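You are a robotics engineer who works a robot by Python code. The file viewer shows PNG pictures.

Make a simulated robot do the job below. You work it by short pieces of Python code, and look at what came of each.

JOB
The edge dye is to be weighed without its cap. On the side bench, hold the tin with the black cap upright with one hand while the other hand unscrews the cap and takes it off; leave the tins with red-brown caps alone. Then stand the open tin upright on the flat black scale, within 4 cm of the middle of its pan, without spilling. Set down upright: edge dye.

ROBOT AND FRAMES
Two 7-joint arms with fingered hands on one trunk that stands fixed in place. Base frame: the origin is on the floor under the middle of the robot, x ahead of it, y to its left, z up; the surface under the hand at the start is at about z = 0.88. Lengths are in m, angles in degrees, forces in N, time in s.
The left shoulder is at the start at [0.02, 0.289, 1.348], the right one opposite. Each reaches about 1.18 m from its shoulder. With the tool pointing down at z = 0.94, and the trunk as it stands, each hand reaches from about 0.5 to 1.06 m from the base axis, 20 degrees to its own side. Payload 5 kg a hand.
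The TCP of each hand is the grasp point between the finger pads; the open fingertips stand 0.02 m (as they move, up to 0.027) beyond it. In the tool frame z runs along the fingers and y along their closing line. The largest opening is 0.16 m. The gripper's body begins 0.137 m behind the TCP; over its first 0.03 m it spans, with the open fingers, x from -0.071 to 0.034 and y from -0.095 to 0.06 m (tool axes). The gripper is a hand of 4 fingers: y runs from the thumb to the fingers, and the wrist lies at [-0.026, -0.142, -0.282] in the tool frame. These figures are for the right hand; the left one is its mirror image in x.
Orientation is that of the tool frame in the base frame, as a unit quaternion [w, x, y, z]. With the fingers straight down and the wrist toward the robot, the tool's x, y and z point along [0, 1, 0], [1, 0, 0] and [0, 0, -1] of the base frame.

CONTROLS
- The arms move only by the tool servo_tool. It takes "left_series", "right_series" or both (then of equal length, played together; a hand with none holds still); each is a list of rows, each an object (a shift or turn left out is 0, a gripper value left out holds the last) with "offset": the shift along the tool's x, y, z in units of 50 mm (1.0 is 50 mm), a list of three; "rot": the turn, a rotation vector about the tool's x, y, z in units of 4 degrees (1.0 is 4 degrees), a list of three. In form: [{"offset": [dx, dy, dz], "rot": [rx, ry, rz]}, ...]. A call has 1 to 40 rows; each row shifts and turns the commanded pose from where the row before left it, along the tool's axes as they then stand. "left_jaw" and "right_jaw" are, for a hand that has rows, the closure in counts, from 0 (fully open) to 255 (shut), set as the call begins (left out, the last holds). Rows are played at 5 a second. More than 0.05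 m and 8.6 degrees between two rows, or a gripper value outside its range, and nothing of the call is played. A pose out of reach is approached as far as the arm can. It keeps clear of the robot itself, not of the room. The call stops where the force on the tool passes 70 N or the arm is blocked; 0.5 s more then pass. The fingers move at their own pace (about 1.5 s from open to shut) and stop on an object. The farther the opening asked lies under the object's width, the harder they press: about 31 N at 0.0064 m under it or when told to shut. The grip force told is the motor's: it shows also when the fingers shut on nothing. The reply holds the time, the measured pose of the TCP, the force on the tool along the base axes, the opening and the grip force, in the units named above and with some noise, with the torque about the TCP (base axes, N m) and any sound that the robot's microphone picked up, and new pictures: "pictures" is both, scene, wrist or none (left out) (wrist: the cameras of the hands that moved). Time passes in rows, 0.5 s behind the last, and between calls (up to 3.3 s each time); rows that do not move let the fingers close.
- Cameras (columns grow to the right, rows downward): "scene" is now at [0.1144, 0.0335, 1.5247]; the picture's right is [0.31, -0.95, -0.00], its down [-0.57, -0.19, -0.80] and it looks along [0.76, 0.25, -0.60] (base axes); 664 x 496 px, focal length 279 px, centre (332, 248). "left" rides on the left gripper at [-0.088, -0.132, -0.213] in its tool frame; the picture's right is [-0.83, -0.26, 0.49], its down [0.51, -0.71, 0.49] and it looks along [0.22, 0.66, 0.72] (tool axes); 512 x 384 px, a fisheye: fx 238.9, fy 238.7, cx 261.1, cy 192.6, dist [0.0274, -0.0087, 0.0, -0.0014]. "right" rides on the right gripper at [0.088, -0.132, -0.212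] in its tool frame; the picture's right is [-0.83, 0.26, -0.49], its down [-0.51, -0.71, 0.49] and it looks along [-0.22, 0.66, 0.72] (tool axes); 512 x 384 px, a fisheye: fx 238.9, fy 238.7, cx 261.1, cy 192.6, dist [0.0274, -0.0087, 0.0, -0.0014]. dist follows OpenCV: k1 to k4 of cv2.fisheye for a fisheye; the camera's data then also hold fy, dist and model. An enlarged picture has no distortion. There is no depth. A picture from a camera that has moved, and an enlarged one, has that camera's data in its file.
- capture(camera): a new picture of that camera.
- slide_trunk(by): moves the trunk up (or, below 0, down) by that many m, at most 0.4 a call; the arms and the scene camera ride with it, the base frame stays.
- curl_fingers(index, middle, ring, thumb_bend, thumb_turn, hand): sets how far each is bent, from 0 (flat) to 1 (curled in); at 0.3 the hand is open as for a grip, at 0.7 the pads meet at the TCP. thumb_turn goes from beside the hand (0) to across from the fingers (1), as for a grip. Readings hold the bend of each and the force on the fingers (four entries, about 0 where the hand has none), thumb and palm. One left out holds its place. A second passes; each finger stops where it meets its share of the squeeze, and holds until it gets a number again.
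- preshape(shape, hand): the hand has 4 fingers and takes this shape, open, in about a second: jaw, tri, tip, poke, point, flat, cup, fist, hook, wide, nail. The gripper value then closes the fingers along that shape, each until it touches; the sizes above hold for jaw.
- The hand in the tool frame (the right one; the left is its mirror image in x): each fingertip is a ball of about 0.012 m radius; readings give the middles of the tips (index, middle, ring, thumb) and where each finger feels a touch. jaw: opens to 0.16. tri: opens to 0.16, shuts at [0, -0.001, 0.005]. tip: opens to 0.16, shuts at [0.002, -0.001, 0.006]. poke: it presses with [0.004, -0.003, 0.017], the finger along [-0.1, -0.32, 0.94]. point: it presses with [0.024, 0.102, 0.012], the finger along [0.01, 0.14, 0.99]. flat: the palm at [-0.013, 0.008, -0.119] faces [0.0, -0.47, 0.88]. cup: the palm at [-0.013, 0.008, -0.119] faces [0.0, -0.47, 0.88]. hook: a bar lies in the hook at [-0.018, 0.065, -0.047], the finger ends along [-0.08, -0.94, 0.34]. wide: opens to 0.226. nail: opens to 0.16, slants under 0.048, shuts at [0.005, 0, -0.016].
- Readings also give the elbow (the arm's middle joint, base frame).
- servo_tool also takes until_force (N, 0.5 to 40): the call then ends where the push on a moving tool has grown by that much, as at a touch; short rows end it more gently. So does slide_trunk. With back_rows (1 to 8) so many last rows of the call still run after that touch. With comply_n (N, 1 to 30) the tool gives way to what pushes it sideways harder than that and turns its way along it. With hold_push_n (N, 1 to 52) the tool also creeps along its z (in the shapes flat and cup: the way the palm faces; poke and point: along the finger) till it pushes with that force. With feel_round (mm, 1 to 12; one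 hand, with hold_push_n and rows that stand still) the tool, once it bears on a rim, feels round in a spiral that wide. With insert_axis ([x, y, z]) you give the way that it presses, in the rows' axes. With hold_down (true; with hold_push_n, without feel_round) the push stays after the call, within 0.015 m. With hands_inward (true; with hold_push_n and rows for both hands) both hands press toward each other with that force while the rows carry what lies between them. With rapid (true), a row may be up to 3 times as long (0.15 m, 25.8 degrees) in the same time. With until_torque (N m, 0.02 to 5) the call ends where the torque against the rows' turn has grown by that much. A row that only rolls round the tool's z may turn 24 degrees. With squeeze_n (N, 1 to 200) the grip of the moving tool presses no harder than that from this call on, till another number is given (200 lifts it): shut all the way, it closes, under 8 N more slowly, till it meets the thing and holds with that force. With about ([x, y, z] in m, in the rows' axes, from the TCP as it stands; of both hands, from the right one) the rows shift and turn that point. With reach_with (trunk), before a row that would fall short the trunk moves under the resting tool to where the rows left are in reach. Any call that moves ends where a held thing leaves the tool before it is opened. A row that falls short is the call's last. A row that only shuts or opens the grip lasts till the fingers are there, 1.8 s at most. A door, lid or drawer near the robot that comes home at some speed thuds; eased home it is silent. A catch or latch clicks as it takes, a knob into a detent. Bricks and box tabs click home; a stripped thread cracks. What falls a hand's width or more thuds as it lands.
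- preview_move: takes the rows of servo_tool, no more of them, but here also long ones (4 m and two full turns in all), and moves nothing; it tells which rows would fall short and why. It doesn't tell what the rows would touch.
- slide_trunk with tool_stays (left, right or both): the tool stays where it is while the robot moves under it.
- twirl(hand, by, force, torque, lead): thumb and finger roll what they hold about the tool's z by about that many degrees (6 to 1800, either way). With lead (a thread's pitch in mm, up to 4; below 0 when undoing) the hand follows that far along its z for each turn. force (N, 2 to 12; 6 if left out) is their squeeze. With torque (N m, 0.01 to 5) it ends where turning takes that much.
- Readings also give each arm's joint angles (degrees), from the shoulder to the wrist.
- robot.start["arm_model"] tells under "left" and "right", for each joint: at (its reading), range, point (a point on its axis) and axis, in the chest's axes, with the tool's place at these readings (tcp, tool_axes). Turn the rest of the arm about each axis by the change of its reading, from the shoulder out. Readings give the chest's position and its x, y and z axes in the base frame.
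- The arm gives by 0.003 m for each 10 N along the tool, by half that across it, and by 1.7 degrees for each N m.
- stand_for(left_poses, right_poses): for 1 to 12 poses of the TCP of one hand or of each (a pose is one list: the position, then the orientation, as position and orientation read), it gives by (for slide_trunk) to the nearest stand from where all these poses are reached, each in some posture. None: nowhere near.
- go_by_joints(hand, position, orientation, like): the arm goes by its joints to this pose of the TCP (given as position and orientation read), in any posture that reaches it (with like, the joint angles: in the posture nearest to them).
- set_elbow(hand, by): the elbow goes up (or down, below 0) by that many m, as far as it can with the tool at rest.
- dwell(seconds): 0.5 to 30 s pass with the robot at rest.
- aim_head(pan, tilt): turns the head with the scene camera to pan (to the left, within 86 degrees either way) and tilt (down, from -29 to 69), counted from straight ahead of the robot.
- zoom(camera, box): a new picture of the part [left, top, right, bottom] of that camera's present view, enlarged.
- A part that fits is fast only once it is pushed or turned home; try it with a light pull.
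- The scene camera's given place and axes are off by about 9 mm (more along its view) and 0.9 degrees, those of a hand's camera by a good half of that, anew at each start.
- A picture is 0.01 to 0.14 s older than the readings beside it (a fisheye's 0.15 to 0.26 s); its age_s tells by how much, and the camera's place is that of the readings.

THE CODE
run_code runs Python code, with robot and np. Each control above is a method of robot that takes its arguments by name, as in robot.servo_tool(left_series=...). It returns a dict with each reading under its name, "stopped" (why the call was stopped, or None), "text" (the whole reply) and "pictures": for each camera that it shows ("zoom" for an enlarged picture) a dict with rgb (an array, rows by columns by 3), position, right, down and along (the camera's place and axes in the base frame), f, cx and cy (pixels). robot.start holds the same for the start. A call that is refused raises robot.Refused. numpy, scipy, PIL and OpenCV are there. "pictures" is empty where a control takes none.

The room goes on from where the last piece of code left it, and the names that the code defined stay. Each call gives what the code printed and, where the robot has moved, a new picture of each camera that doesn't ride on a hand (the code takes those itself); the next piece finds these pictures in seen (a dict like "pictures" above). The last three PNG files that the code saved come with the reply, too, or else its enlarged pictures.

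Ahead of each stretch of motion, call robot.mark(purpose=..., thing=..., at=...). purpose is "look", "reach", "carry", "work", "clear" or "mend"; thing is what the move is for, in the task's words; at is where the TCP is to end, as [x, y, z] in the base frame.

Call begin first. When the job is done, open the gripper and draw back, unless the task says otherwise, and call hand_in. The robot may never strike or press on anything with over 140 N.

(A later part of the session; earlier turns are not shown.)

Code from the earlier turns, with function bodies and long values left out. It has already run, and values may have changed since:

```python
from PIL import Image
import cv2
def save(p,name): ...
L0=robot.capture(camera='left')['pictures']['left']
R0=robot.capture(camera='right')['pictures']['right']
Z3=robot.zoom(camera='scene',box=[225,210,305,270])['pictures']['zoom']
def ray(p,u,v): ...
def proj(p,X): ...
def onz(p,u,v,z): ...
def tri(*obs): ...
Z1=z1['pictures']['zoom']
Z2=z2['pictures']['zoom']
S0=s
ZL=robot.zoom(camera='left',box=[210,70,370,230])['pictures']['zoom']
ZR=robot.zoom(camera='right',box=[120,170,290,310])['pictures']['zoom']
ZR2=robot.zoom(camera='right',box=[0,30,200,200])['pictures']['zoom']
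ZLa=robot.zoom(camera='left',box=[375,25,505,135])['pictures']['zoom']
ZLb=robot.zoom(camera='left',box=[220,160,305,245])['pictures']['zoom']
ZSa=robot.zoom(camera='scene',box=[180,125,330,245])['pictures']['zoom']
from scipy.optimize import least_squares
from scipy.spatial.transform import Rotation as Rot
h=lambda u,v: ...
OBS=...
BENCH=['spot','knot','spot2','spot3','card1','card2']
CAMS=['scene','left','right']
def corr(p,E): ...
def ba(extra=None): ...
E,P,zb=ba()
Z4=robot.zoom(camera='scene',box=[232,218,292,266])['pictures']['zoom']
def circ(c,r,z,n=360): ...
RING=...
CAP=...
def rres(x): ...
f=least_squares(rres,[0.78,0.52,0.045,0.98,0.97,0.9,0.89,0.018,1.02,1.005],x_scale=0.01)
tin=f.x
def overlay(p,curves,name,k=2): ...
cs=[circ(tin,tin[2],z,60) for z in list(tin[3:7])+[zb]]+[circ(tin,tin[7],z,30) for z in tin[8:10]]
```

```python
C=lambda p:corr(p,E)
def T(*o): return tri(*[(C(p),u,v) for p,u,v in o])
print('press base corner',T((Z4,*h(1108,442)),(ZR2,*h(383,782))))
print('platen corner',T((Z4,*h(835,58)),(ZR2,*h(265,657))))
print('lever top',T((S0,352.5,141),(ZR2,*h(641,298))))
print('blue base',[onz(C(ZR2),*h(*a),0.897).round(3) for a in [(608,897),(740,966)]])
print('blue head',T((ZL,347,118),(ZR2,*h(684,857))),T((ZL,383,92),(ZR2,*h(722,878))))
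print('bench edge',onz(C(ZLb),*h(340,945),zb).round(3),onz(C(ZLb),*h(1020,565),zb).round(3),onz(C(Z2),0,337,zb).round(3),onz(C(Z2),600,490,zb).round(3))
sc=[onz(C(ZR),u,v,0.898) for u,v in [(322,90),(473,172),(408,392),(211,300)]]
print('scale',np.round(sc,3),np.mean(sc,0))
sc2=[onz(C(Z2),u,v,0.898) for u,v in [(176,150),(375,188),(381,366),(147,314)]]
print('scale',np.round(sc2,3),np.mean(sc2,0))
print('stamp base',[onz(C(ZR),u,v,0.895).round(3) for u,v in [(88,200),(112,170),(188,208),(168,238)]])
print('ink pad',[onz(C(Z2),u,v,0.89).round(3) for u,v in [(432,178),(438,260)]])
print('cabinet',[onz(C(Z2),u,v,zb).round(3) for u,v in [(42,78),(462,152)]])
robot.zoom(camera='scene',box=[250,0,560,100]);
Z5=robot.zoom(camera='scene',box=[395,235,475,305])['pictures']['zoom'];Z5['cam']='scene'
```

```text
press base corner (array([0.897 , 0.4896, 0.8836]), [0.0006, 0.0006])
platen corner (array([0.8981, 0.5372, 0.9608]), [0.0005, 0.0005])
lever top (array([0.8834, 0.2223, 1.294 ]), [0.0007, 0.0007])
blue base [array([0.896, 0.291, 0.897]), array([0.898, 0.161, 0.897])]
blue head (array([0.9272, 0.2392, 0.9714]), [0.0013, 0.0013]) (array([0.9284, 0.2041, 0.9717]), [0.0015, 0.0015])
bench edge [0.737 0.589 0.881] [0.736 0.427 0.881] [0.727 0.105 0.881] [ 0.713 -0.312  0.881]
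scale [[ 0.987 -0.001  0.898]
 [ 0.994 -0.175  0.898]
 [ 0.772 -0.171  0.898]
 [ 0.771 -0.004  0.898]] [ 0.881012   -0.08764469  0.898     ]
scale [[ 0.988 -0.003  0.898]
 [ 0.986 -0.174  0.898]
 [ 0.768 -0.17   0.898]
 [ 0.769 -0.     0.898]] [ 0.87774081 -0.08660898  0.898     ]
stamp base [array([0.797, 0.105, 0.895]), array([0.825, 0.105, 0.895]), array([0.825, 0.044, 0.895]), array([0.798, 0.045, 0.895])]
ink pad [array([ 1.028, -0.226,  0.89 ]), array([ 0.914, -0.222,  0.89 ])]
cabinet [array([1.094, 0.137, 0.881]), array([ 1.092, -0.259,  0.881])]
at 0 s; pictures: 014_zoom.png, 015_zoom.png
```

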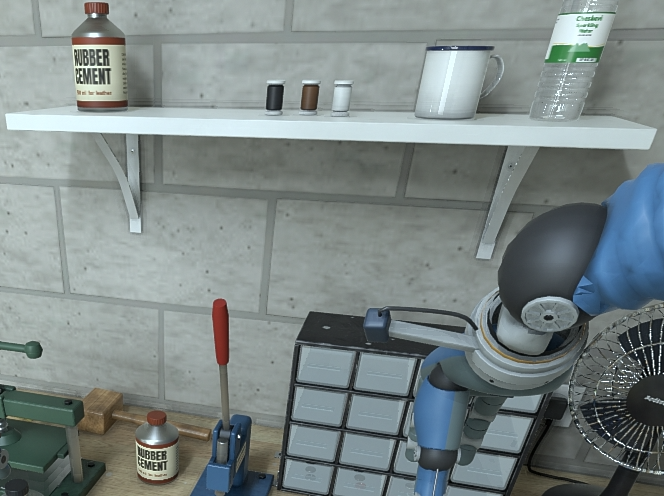

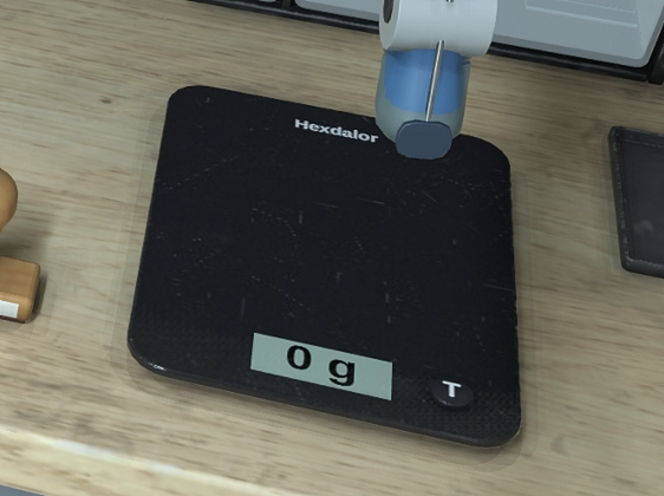

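```python
def q2R(q): return Rot.from_quat([q[1],q[2],q[3],q[0]]).as_matrix()
def R2q(R):
    q=Rot.from_matrix(R).as_quat(); return [float(q[3]),float(q[0]),float(q[1]),float(q[2])]
def side(psi,phi,hand='right'):
    a,b=np.radians([psi,phi])
    z=np.array([np.cos(a)*np.cos(b),np.sin(a)*np.cos(b),-np.sin(b)]); x=np.array([np.cos(a)*np.sin(b),np.sin(a)*np.sin(b),np.cos(b)])
    if hand=='left': x=-x
    return np.stack([x,np.cross(z,x),z],1)
def down(az):
    a=np.radians(az); y=np.array([np.cos(a),np.sin(a),0]); z=np.array([0,0,-1.]); return np.stack([np.cross(y,z),y,z],1)
pose=lambda p,R:[float(v) for v in p]+R2q(R)
for phi in (0,10,20,30):
    row=[]
    for psi in (50,60,70,80,90,100,110):
        r=robot.stand_for(right_poses=[pose([0.78,0.515,0.945],side(psi,phi))])
        row.append(r.get('by'))
    print(phi,row)
print(r)
```

```text
0 [None, None, -0.3, -0.3, -0.3, None, None]
10 [None, None, -0.3, -0.3, -0.3, None, None]
20 [None, None, -0.3, -0.3, -0.3, None, None]
30 [None, None, None, -0.2, None, None, None]
{'stopped': None, 'text': 'by: None', 'by': None, 'pictures': {}}
at 0 s; pictures: scene
```

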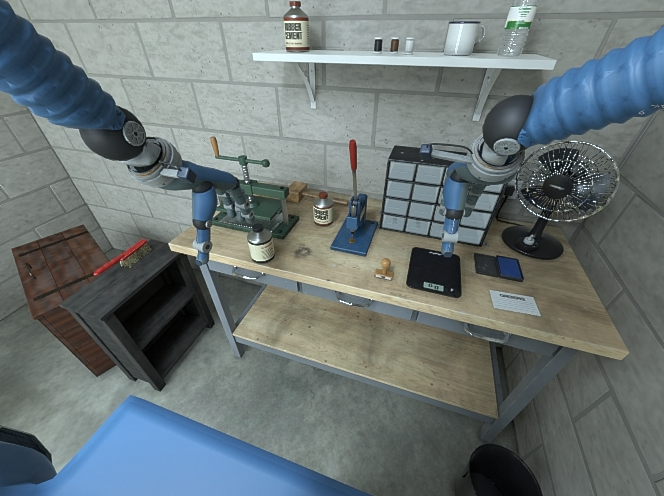

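```python
from scipy.spatial.transform import Slerp
def rows_of(p0,R0,poses):
    rows=[];p,R=np.array(p0,float),R0
    for q,Q in poses:
        q=np.array(q,float)
        rows.append({'offset':[float(v) for v in R.T@(q-p)/0.05],'rot':[float(v) for v in np.degrees(Rot.from_matrix(R.T@Q).as_rotvec())/4]})
        p,R=q,Q
    return rows
st=robot.start
def cur(hand,r=None):
    r=r or st
    return np.array(r[hand+'_position']),q2R(r[hand+'_orientation'])
pl,Rl=cur('left');pr,Rr=cur('right')
G=side(-20,20,'left'); tinxy=np.array([0.780,0.5153])
g=np.array([*tinxy,0.955])
lp=[(g-0.13*G[:,2],G),(g,G),(g+[0,0,.03],G),([0.785,0.18,0.985],G),([0.785,0.18,0.955],G),([0.785,0.18,1.06],G),([0.89,-0.087,1.06],G),([0.89,-0.087,0.973],G),([0.76,-0.04,1.06],G)]
print(robot.preview_move(left_series=rows_of(pl,Rl,lp))['text'])
for y in (0.20,0.18,0.16):
  for a0 in (-60,-40,-20):
    rp=[([0.785,y,1.08],down(a0)),([0.785,y,1.0],down(a0))]+[([0.785,y,1.0],down(a)) for a in range(a0+20,201,20)]
    print(y,a0,robot.preview_move(right_series=rows_of(pr,Rr,rp))['text'])
```

```text
every row is in reach
left fingertips at the last pose, as now bent (base frame): [[0.797, 0.042, 1.071], [0.789, 0.046, 1.042], [0.774, 0.052, 1.017], [0.729, -0.129, 1.061]]
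0.2 -60 right hand would fall short: row 1, 2, 3, 8, 9, 10, 11, 12, 13, 14, 15 (row 1: joint 2 at its end (1 is at the shoulder); short by 0.044 m and 10.0 degrees; no clear posture reaches the last pose from here; with reach_with the robot looks for a place from which the rows are in reach)
right fingertips at the last pose, as now bent (base frame): [[0.701, 0.158, 0.997], [0.69, 0.186, 0.996], [0.679, 0.212, 1.002], [0.87, 0.231, 1.0]]
0.2 -40 right hand would fall short: row 1, 2, 7, 8, 9, 10, 11, 12, 13, 14 (row 1: joint 2 at its end (1 is at the shoulder); short by 0.007 m and 1.0 degrees; no clear posture reaches the last pose from here; with reach_with the robot looks for a place from which the rows are in reach)
right fingertips at the last pose, as now bent (base frame): [[0.701, 0.158, 0.997], [0.69, 0.186, 0.996], [0.679, 0.212, 1.002], [0.87, 0.231, 1.0]]
0.2 -20 right hand would fall short: row 6, 7, 8, 9, 10, 11, 12, 13 (row 6: joint 7 at its end (1 is at the shoulder); short by 0.0 m and 8.0 degrees; no clear posture reaches the last pose from here; with reach_with the robot looks for a place from which the rows are in reach)
right fingertips at the last pose, as now bent (base frame): [[0.701, 0.158, 0.997], [0.69, 0.186, 0.996], [0.679, 0.212, 1.002], [0.87, 0.231, 1.0]]
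0.18 -60 right hand would fall short: row 1, 2, 3, 8, 9, 10, 11, 12, 13, 14, 15 (row 1: joint 2 at its end (1 is at the shoulder); short by 0.032 m and 7.0 degrees; no clear posture reaches the last pose from here; with reach_with the robot looks for a place from which the rows are in reach)
right fingertips at the last pose, as now bent (base frame): [[0.701, 0.138, 0.997], [0.69, 0.166, 0.996], [0.679, 0.192, 1.002], [0.87, 0.211, 1.0]]
0.18 -40 right hand would fall short: row 7, 8, 9, 10, 11, 12, 13, 14 (row 7: joint 7 at its end (1 is at the shoulder); short by 0.0 m and 8.0 degrees; no clear posture reaches the last pose from here; with reach_with the robot looks for a place from which the rows are in reach)
right fingertips at the last pose, as now bent (base frame): [[0.701, 0.138, 0.997], [0.69, 0.166, 0.996], [0.679, 0.192, 1.002], [0.87, 0.211, 1.0]]
0.18 -20 right hand would fall short: row 6, 7, 8, 9, 10, 11, 12, 13 (row 6: joint 7 at its end (1 is at the shoulder); short by 0.0 m and 8.0 degrees; no clear posture reaches the last pose from here; with reach_with the robot looks for a place from which the rows are in reach)
right fingertips at the last pose, as now bent (base frame): [[0.701, 0.138, 0.997], [0.69, 0.166, 0.996], [0.679, 0.192, 1.002], [0.87, 0.211, 1.0]]
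0.16 -60 right hand would fall short: row 1, 2, 3, 8, 9, 10, 11, 12, 13, 14, 15 (row 1: joint 2 at its end (1 is at the shoulder); short by 0.02 m and 5.0 degrees; no clear posture reaches the last pose from here; with reach_with the robot looks for a place from which the rows are in reach)
right fingertips at the last pose, as now bent (base frame): [[0.701, 0.118, 0.997], [0.69, 0.146, 0.996], [0.679, 0.172, 1.002], [0.871, 0.191, 1.0]]
0.16 -40 right hand would fall short: row 7, 8, 9, 10, 11, 12, 13, 14 (row 7: joint 7 at its end (1 is at the shoulder); short by 0.0 m and 8.0 degrees; no clear posture reaches the last pose from here; with reach_with the robot looks for a place from which the rows are in reach)
right fingertips at the last pose, as now bent (base frame): [[0.701, 0.118, 0.997], [0.69, 0.146, 0.996], [0.679, 0.172, 1.002], [0.871, 0.191, 1.0]]
0.16 -20 right hand would fall short: row 6, 7, 8, 9, 10, 11, 12, 13 (row 6: joint 7 at its end (1 is at the shoulder); short by 0.0 m and 8.0 degrees; no clear posture reaches the last pose from here; with reach_with the robot looks for a place from which the rows are in reach)
right fingertips at the last pose, as now bent (base frame): [[0.701, 0.118, 0.997], [0.69, 0.146, 0.996], [0.679, 0.172, 1.002], [0.871, 0.191, 1.0]]
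at 0 s; pictures: scene
```

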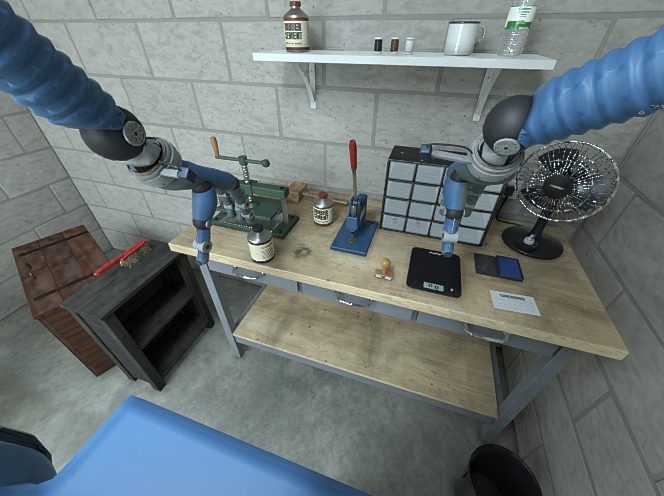

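```python
AM=st['arm_model']
def fk(hand,q,chest=None,full=False):
    m=AM[hand]; R=np.eye(3); t=np.zeros(3); pts=[]
    for i in range(7):
        a=np.array(m['axis'][i]);a/=np.linalg.norm(a); c=np.array(m['point'][i])
        pts.append(R@c+t)
        Ri=Rot.from_rotvec(a*np.radians(q[i]-m['at'][i])).as_matrix()
        t=t+R@(c-Ri@c); R=R@Ri
    cp,cR=chest if chest else (np.array(st['chest position']),np.array(st['chest axes']).T)
    p=cp+cR@(R@np.array(m['tcp'])+t); Q=cR@R@np.array(m['tool_axes']).T
    if full: return p,Q,[cp+cR@x for x in pts]
    return p,Q
print(fk('right',st['right_joint angles']),fk('left',st['left_joint angles']))
def ik(hand,p,Q,q0,dz=0,w=0.0005,margin=2):
    rg=np.array(AM[hand]['range']); ch=(np.array(st['chest position'])+[0,0,dz],np.array(st['chest axes']).T)
    q0=np.clip(q0,rg[:,0]+margin+.01,rg[:,1]-margin-.01)
    def r(q):
        a,A=fk(hand,q,ch); return np.concatenate([(a-p)*100,Rot.from_matrix(Q.T@A).as_rotvec()*30,(q-q0)*w])
    f=least_squares(r,q0,bounds=(rg[:,0]+margin,rg[:,1]-margin)); return f.x,np.linalg.norm(f.fun[:6])
for dz in (0,-0.1,0.1,0.2):
    q=np.array(st['right_joint angles']);print('dz',dz)
    for a in range(-40,141,20):
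        q,e=ik('right',np.array([0.785,0.18,1.012]),down(a),q,dz)
        print(a,q.round(0),round(e,2))
```

```text
(array([ 0.74583818, -0.06656685,  1.15152438]), array([[-2.15442850e-03,  9.99986871e-01,  5.63543235e-03],
       [ 1.00000423e+00,  2.20382881e-03,  6.93300473e-04],
       [ 6.82080207e-04,  5.63661247e-03, -9.99995835e-01]])) (array([0.55294992, 0.45756371, 1.14040117]), array([[ 1.86451452e-03,  9.99987398e-01,  4.44374993e-03],
       [ 1.00000176e+00, -1.83109403e-03,  8.59804538e-04],
       [ 8.64227710e-04,  4.44272873e-03, -9.99992486e-01]]))
dz 0
-40 [ 85. -21.  90.  40.  49.  94. -80.] 0.48
-20 [ 85. -12.  89.  55.  49.  86. -91.] 0.0
0 [  85.   -5.   89.   64.   51.   76. -106.] 0.0
20 [  85.    0.   91.   67.   56.   64. -126.] 0.0
40 [  83.    3.   94.   65.   67.   56. -154.] 0.0
60 [  94.    4.   75.   67.   90.   39. -170.] 3.41
80 [ 103.    5.   60.   78.   90.   23. -170.] 10.53
100 [ 91. -21.  18.   9.  19. -73. -84.] 1.4
120 [  91.  -21.   26.    9.   11.  -80. -100.] 4.82
140 [  91.  -21.   42.    9.   -8.  -87. -114.] 7.93
dz -0.1
-40 [ 94. -21.  90.  40.  57.  97. -82.] 0.44
-20 [ 94. -12.  90.  55.  57.  90. -93.] 0.0
0 [  93.   -5.   91.   64.   58.   79. -108.] 0.0
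20 [  92.    0.   93.   67.   62.   69. -129.] 0.0
40 [  89.    3.   98.   65.   71.   62. -155.] 0.0
60 [  97.    6.   83.   68.   90.   48. -170.] 3.78
80 [ 105.    8.   71.   80.   90.   34. -170.] 11.39
100 [ 98. -21.  19.   9.  21. -79. -80.] 1.36
120 [ 98. -21.  23.   9.  17. -86. -97.] 4.8
140 [  97.  -21.   39.    9.   -2.  -93. -112.] 7.97
dz 0.1
-40 [ 76. -21.  90.  38.  42.  88. -78.] 1.12
-20 [ 77. -14.  88.  50.  42.  81. -90.] 0.0
0 [  77.   -6.   88.   60.   44.   70. -105.] 0.0
20 [  78.   -1.   88.   63.   50.   58. -125.] 0.0
40 [  76.    2.   91.   61.   63.   50. -154.] 0.0
60 [  89.    2.   67.   63.   90.   31. -170.] 3.39
80 [  99.    0.   51.   73.   90.   14. -170.] 9.94
100 [ 84. -21.  18.   9.  18. -67. -88.] 2.24
120 [  84.  -21.   23.    9.   12.  -74. -104.] 5.6
140 [  84.  -21.   40.    9.   -9.  -81. -118.] 8.64
dz 0.2
-40 [ 68. -21.  90.  34.  34.  81. -76.] 2.45
-20 [ 69. -18.  88.  39.  35.  73. -91.] 0.0
0 [  69.   -9.   86.   51.   37.   63. -105.] 0.0
20 [  70.   -4.   86.   55.   45.   51. -125.] 0.0
40 [  70.   -2.   89.   52.   60.   42. -157.] 0.0
60 [  84.   -2.   60.   57.   90.   23. -170.] 3.82
80 [  92.   -4.   43.   66.   90.    6. -170.] 9.77
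100 [ 77. -20.  17.   9.  18. -60. -93.] 3.87
120 [  77.  -21.   18.    9.   16.  -67. -108.] 7.14
140 [  78.  -21.   34.    9.   -7.  -74. -122.] 10.08
at 0 s; pictures: none, as the robot has not moved
```

```python
from math import comb
def bez(P,s):
    P=np.array(P,float);n=len(P)-1
    return sum(comb(n,i)*(1-s)**(n-i)*s**i*P[i] for i in range(n+1))
def ease(n,a=0.25):
    t=(np.arange(n)+.5)/n; v=np.minimum(1,np.minimum(t,1-t)/a); s=np.cumsum(v); return s/s[-1]
def path(P,R0,R1,n,rs=(0,1),a=0.25):
    u=np.linspace(0,1,400);pts=np.array([bez(P,x) for x in u]);L=np.r_[0,np.cumsum(np.linalg.norm(np.diff(pts,axis=0),axis=1))]
    sl=Slerp([0,1],Rot.from_matrix([R0,R1]));out=[]
    for s in ease(n,a):
        p=bez(P,np.interp(s*L[-1],L,u)) if L[-1]>1e-6 else pts[0]
        out.append((p,sl(float(np.clip((s-rs[0])/(rs[1]-rs[0]),0,1))).as_matrix()))
    return out
def chk(rows): return max(np.linalg.norm(r['offset'])*50 for r in rows).round(1),max(np.linalg.norm(r['rot'])*4 for r in rows).round(1)
def show(r,hands=('left','right')):
    print('t',r.get('time_s'),'stopped',r['stopped'])
    for k,v in r.items():
        if k in('pictures','text','stopped','time_s','chest axes','trunk travel left (down, up)','head pan, tilt'): continue
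        if k.split('_')[0] in('left','right') and k.split('_')[0] not in hands: continue
        print('  ',k,v)
pre=g-0.10*G[:,2]
ps=path([pl,pl+[0.01,0.06,-0.03],pre-0.07*G[:,2],pre],Rl,G,18)
rows=rows_of(pl,Rl,ps);print(chk(rows),robot.preview_move(left_series=rows)['text'])
robot.mark(purpose='reach',thing='tin with the black cap',at=[float(v) for v in g])
r=robot.servo_tool(left_series=rows,left_jaw=0);show(r)
print(pre,R2q(G))
L1=robot.capture(camera='left')['pictures']['left'];L1['cam']='left'
overlay(L1,cs,'a.png')
```

```text
(np.float64(17.1), np.float64(7.1)) every row is in reach
left fingertips at the last pose, as now bent (base frame): [[0.729, 0.629, 1.0], [0.721, 0.633, 0.971], [0.707, 0.64, 0.946], [0.661, 0.458, 0.99]]
t 4.9 stopped None
   left_position [0.689, 0.5476, 0.9905]
   left_orientation [0.565, 0.142, 0.807, -0.102]
   left_ft_force [0.1, -0.3, 0.5]
   left_torque [0.02, 0.02, -0.02]
   left_opening 0.16
   left_grip_force 0.1
   left_shape jaw
   left_bend [0.3, 0.3, 0.3, 0.3, 0.97]
   left_finger forces [0.0, 0.0, 0.0, 0.1, 0.0, 0.0]
   left_fingertips [[-0.0104, 0.0905, 0.0049], [0.019, 0.0917, 0.0071], [0.0477, 0.0923, 0.0001], [0.0, -0.0937, 0.0031]]
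   left_joint angles [113.2, 67.9, 17.0, 118.5, -23.1, 67.3, 34.4]
   left_elbow [0.1971, 0.7008, 1.3859]
   right_position [0.7536, -0.0631, 1.1443]
   right_orientation [-0.001, 0.708, 0.707, -0.002]
   right_ft_force [-1.2, -0.4, 0.0]
   right_torque [-0.01, 0.01, 0.0]
   right_opening 0.1599
   right_grip_force 0.1
   right_shape jaw
   right_bend [0.3, 0.3, 0.3, 0.3, 0.97]
   right_finger forces [0.1, 0.0, 0.0, 0.0, 0.0, 0.1]
   right_fingertips [[0.0112, 0.0907, 0.0053], [-0.0185, 0.093, 0.0058], [-0.0486, 0.0921, 0.0002], [0.0, -0.0929, 0.0039]]
   right_joint angles [133.3, 12.6, 41.2, 97.5, 90.6, 42.2, -98.0]
   right_elbow [0.3576, -0.3635, 1.6306]
   left joints allow a turn about the tool's z of [310.0, -80.0]
   chest position [0.0091, 0.0044, 1.3463]
[0.69169778 0.54743938 0.98920201] [0.5648625214636235, 0.14224425972292404, 0.8067072841115988, -0.09960050292505122]
at 5 s; pictures: scene, a.png
```

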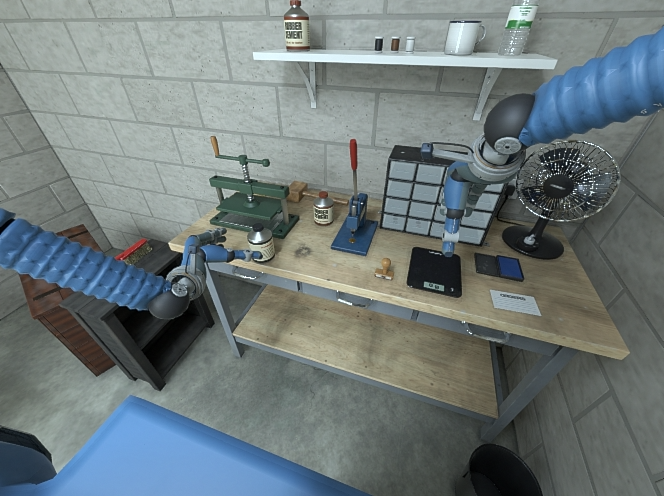

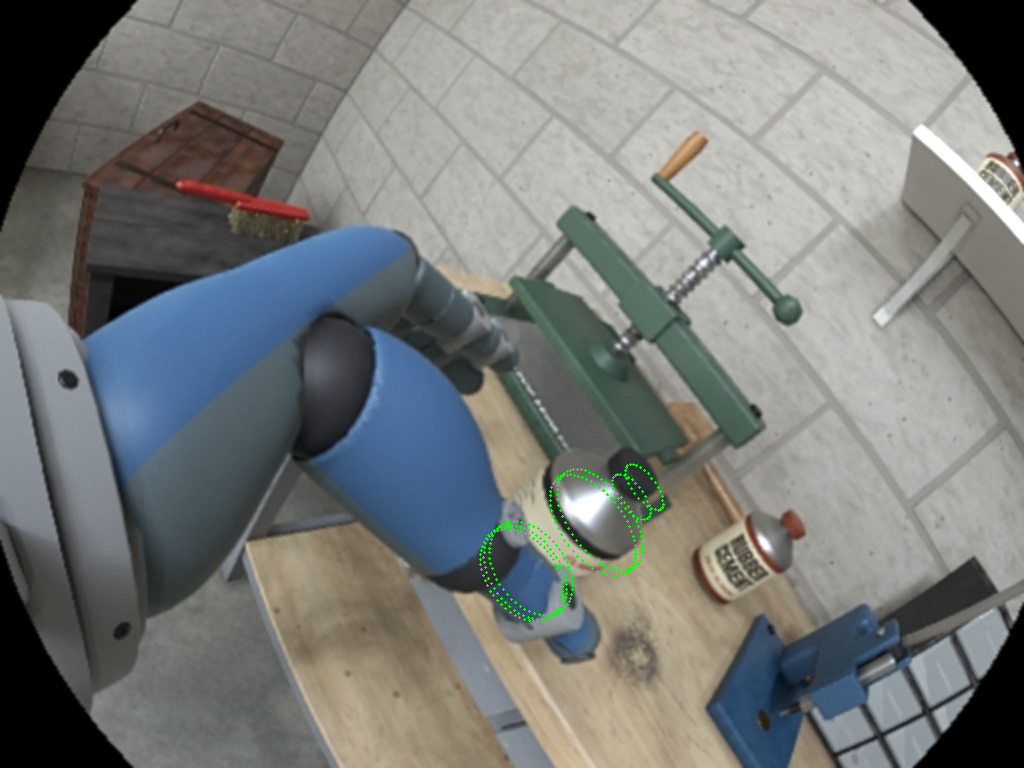

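```python
def zoom(cam,box,name=None,k=2):
    p=robot.zoom(camera=cam,box=box)['pictures']['zoom'];p['cam']=cam
    if name:
        im=Image.fromarray(p['rgb']); im.resize((im.width*k,im.height*k),Image.LANCZOS).save(name)
    return p
L1a=zoom('left',[250,210,345,305],'a.png')
L1b=zoom('left',[290,130,430,270],'b.png')
L1c=zoom('left',[290,245,430,384],'c.png')
print(L1['position'],L1a['position'])
```

```text
[0.4856 0.4828 1.1462] [0.4856 0.4828 1.1462]
at 5 s; pictures: a.png, b.png, c.png
```

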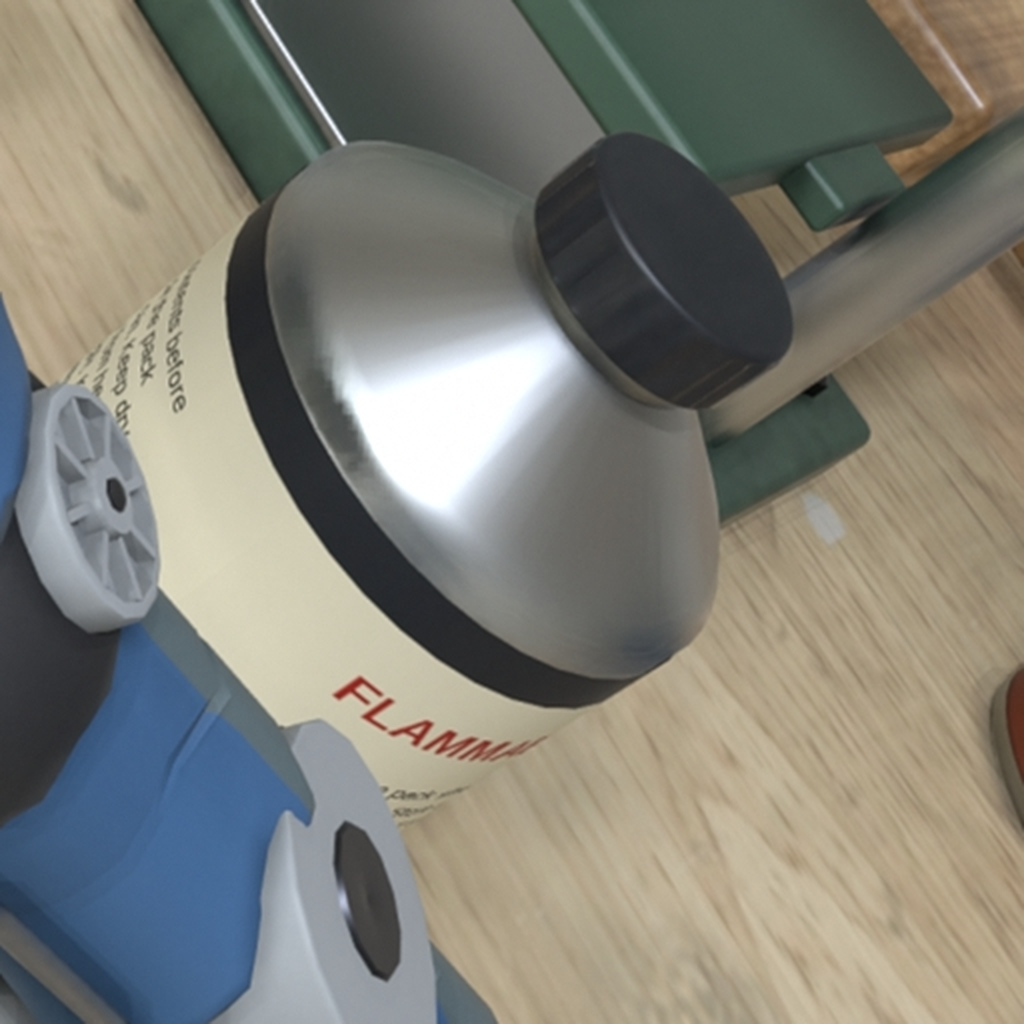

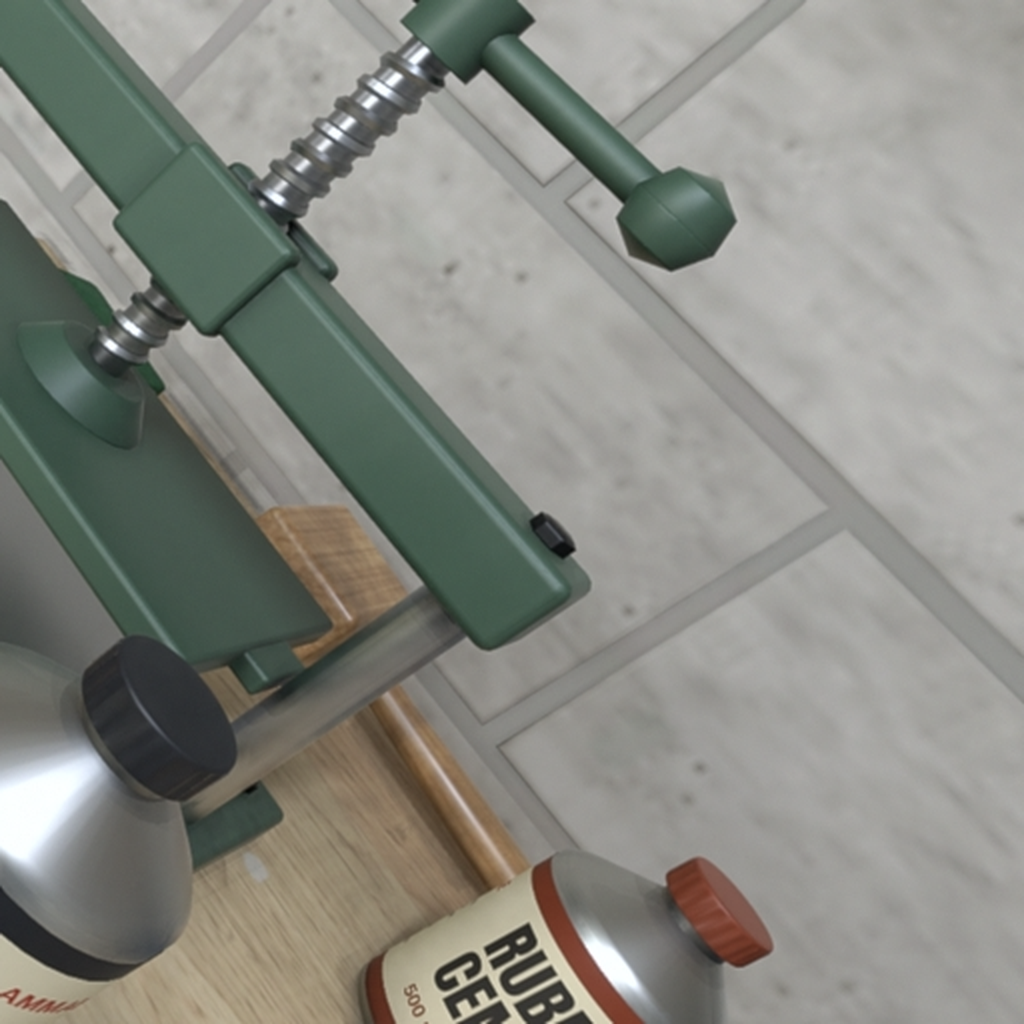

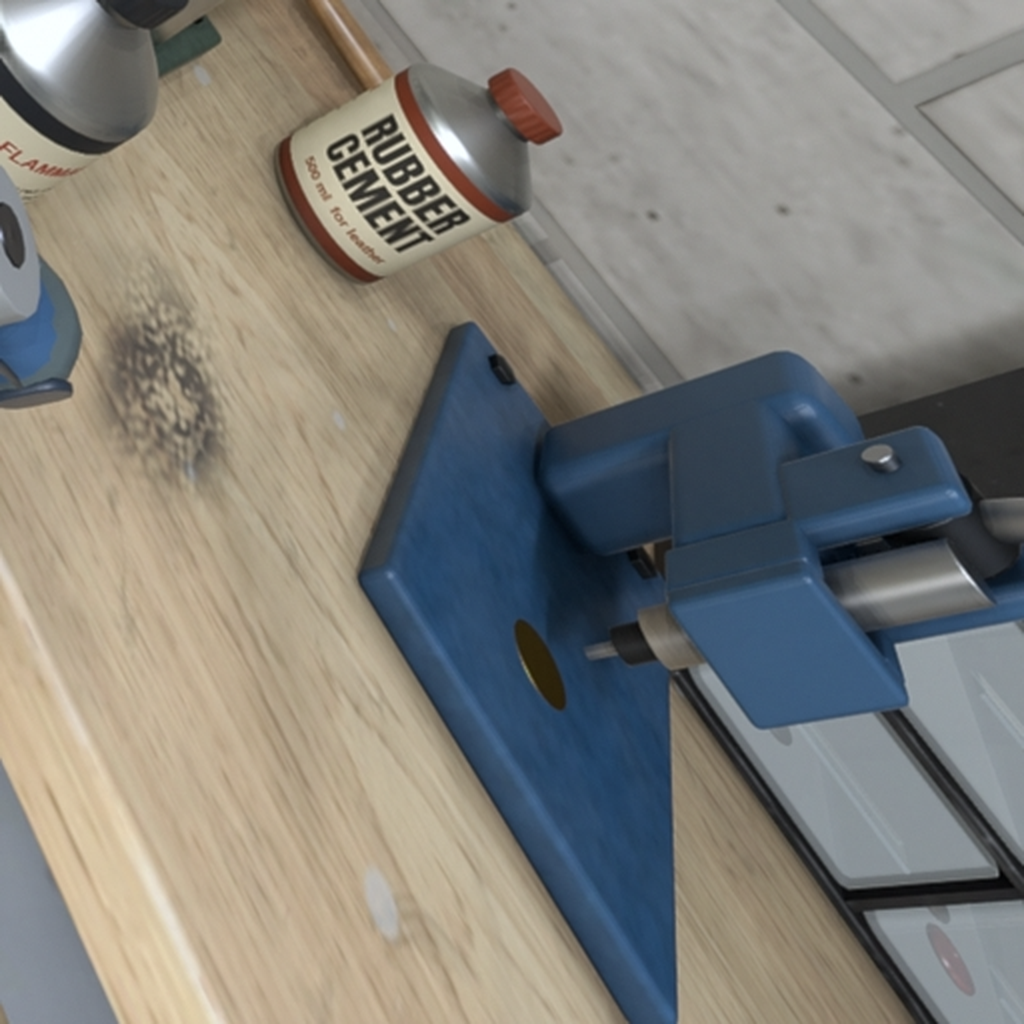

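```python
OBS['spot'].append((L1c,*h(382,903)));OBS['spot2'].append((L1a,*h(825,520)));OBS['spot3'].append((L1c,*h(338,421)))
OBS['die'].append((L1c,*h(541,665)));OBS['red'].append((L1b,*h(735,902)));OBS['ball'].append((L1b,*h(677,218)));OBS['b3'].append((L1b,*h(557,532)))
OBS['F'].append((L1a,*h(336,697)))
OBS['blk']=[(Z4,*h(574,174)),(L1a,*h(697,247))]
E,P,zb=ba()
for n in P: print(n,P[n].round(4),[np.round(proj(corr(p,E),P[n])[0]-[u,v],1).tolist() for p,u,v in OBS[n]])
RING['tt'].append((L1a,[h(*a) for a in [(272,205),(267,290),(300,400),(370,515),(460,610),(540,662),(615,679)]]))
RING['tb'].append((L1a,[h(*a) for a in [(235,245),(228,330),(265,450),(335,560),(420,643),(500,693),(570,708)]]))
CAP['ct'].append((L1a,[h(*a) for a in [(625,133),(600,160),(620,235),(690,320),(765,361),(792,320),(755,230),(690,162)]]))
CAP['cb'].append((L1a,[h(*a) for a in [(535,210),(545,270),(590,340),(650,392),(695,408)]]))
f=least_squares(rres,tin,x_scale=0.01); tin=f.x
print(tin.round(4),np.abs(f.fun).max(),f.fun.std())
cs=[circ(tin,tin[2],z,60) for z in list(tin[3:7])+[zb]]+[circ(tin,tin[7],z,30) for z in tin[8:10]]
overlay(Z4,cs,'a.png');overlay(L1a,cs,'b.png')
```

```text
cost 25.056618154047086 bench 0.8816
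scene [ -2.2  -3.1 -29.1] [-1.05 -0.24 -0.13]
left [ -0.5   1.6 -10.4] [-0.77 -0.4   0.17]
right [-2.3 -0.5  3.7] [ 0.34 -0.42  0.02]
spot [0.8043 0.2549 0.8815] [[-0.5, -0.7], [0.3, -0.6], [-0.2, 0.2], [-0.1, -0.4]]
knot [0.728  0.2531 0.8817] [[-0.2, -1.1], [-0.3, 0.4], [0.2, 0.2]]
spot2 [1.0368 0.4845 0.8816] [[0.1, -0.7], [0.1, 0.2], [0.1, -0.1]]
spot3 [0.9459 0.3294 0.8816] [[-0.1, 0.8], [0.1, -0.1], [0.0, -0.2]]
card1 [ 0.8473 -0.2572  0.8816] [[0.3, 0.3], [-0.2, 0.1]]
card2 [ 0.7721 -0.2622  0.8816] [[-0.1, 0.6], [-0.1, -0.1]]
red [1.0624 0.3884 1.0177] [[-0.4, 0.2], [-2.9, -0.2], [0.1, 0.4], [0.8, 1.2]]
stamp [0.8048 0.0789 0.9432] [[0.3, 0.5], [-0.1, -0.2], [0.1, -0.0]]
T [ 0.79   -0.1373  0.901 ] [[0.4, 0.0], [-0.1, 0.2], [-0.4, -0.0]]
d1 [ 0.8007 -0.0515  0.8999] [[-0.5, -0.6], [0.2, 0.1], [0.0, 0.2]]
d2 [ 0.802  -0.1124  0.8985] [[0.5, -0.0], [-0.1, -0.0], [-0.0, -0.0]]
d3 [ 0.7775 -0.1126  0.8982] [[0.2, -0.4], [0.0, 0.2], [-0.2, 0.1]]
d4 [ 0.7787 -0.0519  0.8961] [[0.2, 0.3], [-0.1, -0.8], [0.9, 0.0]]
die [0.9437 0.2286 0.9001] [[0.7, -0.1], [0.0, -0.2], [-0.3, 0.2], [0.1, 0.4]]
b1 [0.9049 0.5152 0.9095] [[0.8, 1.7], [-0.1, -0.2]]
b2 [1.0184 0.5134 0.9098] [[1.3, 4.3], [-0.2, -0.4]]
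b3 [0.9639 0.5186 1.0718] [[-0.6, -0.1], [-0.2, -0.0], [-0.8, -1.1], [-0.4, 0.7]]
F [0.7341 0.4955 0.952 ] [[0.4, -2.5], [2.4, 0.4], [-0.2, -0.9]]
ball [0.9638 0.5732 1.1598] [[-0.6, -0.1], [0.4, 0.4], [0.1, -0.1]]
blk [0.7679 0.5187 1.0178] [[-0.4, -1.0], [-0.1, 0.1]]
[0.7687 0.5196 0.0421 0.9759 0.9679 0.8962 0.8887 0.0186 1.0174 1.0051] 2.1914713593038995 0.8277519639428907
at 5 s; pictures: a.png, b.png
```

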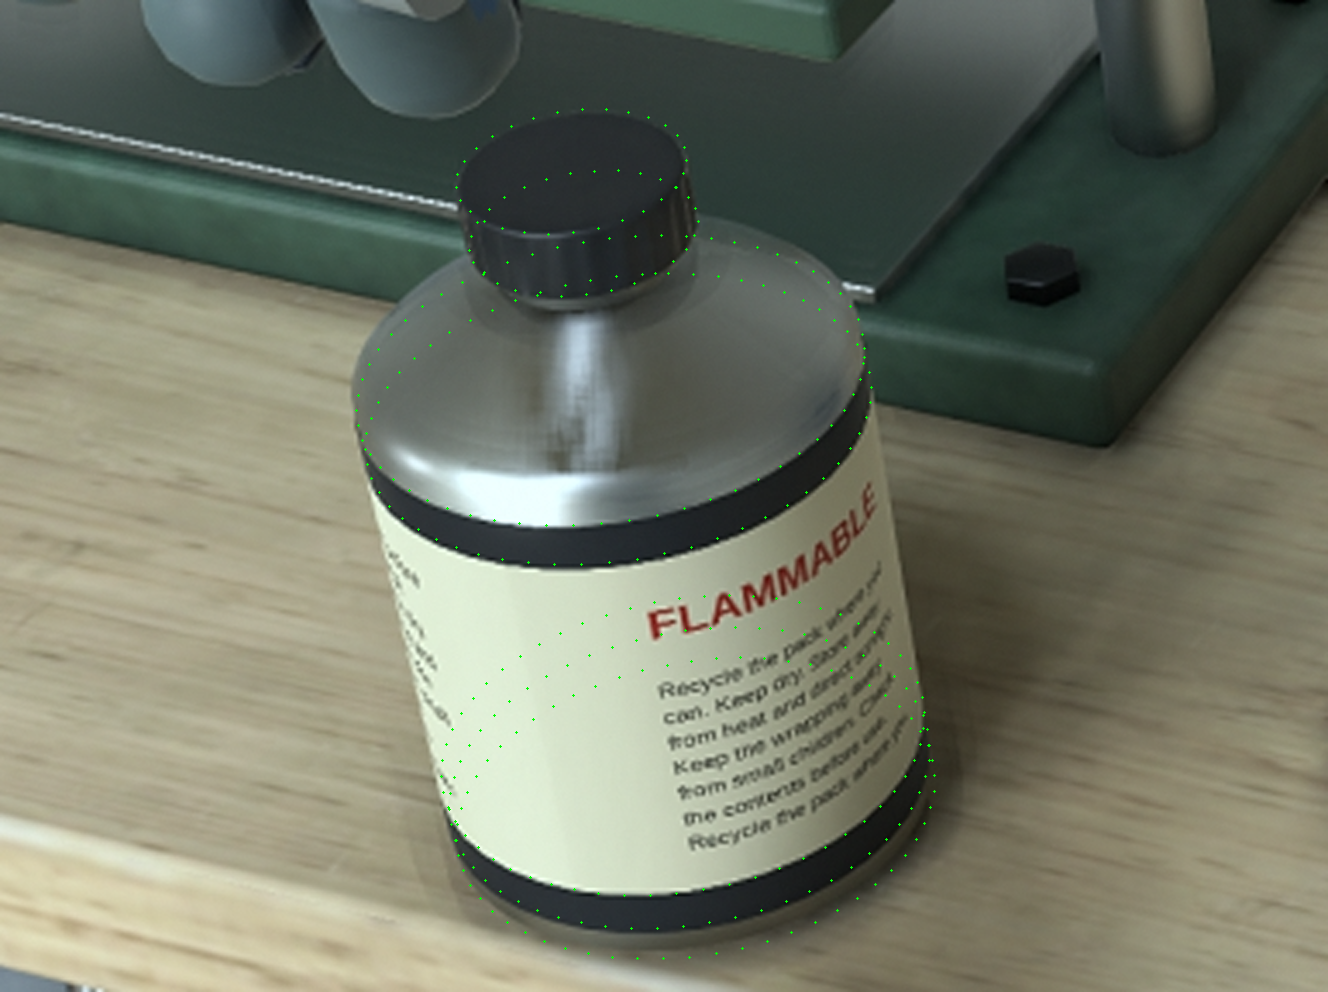

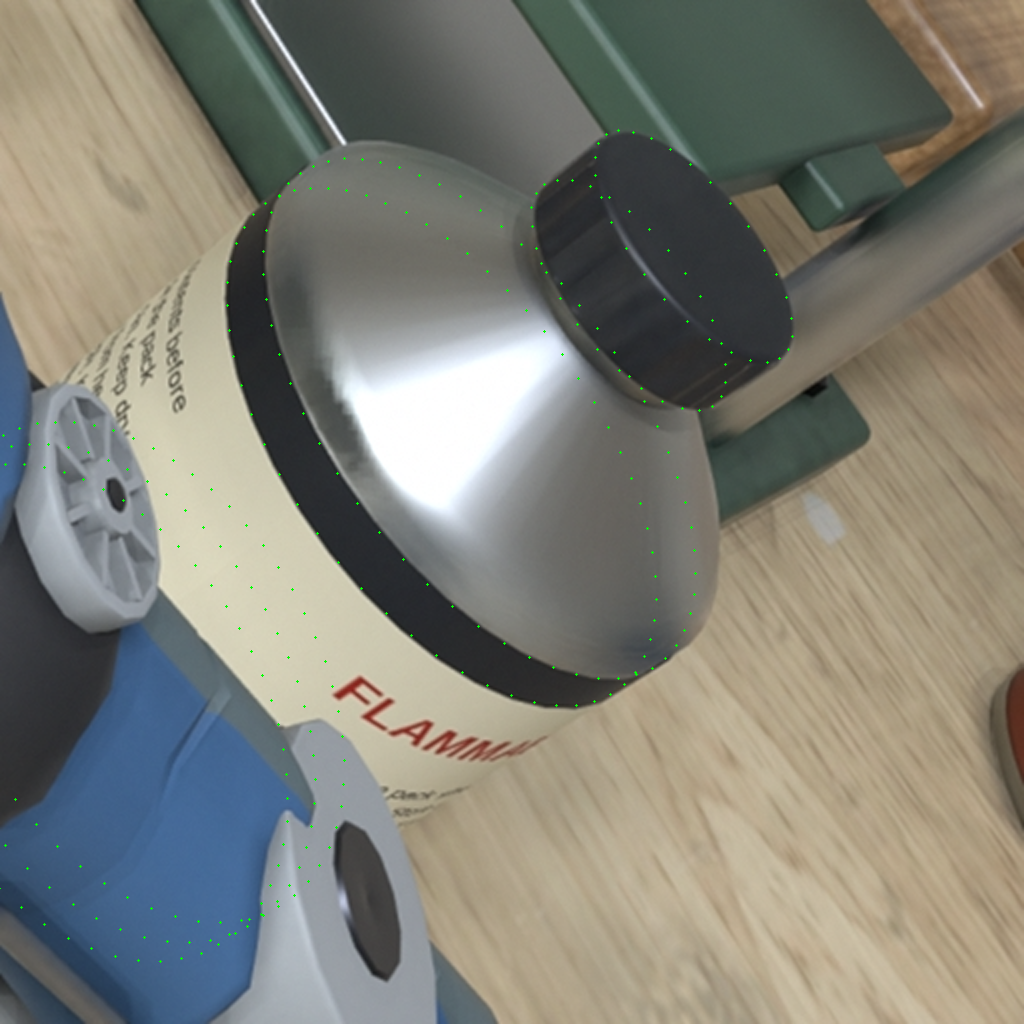

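```python
def ball(p,c,r=0.012,n=40):
    d=c-p['position'];d/=np.linalg.norm(d);a=np.cross(d,[0.3,0.2,1]);a/=np.linalg.norm(a);b=np.cross(d,a)
    t=np.linspace(0,2*np.pi,n);return c+r*(np.outer(np.cos(t),a)+np.outer(np.sin(t),b))
def tips(hand,r):
    p,R=cur(hand,r);return [p+R@np.array(t) for t in r[hand+'_fingertips']]
def ov2(p,curves,name,k=2):
    im=cv2.resize(p['rgb'],None,fx=k,fy=k,interpolation=cv2.INTER_CUBIC).copy()
    for q,col in ((p,(255,0,0)),(corr(p,E),(0,255,0))):
        for Cv in curves:
            for a in proj(q,Cv)*k+(k-1)/2: cv2.circle(im,(int(round(a[0])),int(round(a[1]))),2,col,-1)
    Image.fromarray(im).save(name)
r1=robot.dwell if False else r
L1d=zoom('left',[200,150,320,340])
ov2(L1d,[ball(L1d,t) for t in tips('left',r)],'a.png')
ov2(Z1,[ball(Z1,t) for t in tips('left',st)],'b.png')
R1d=zoom('right',[200,150,320,360])
ov2(R1d,[ball(R1d,t) for t in tips('right',r)],'c.png')
```

```text
at 5 s; pictures: a.png, b.png, c.png
```

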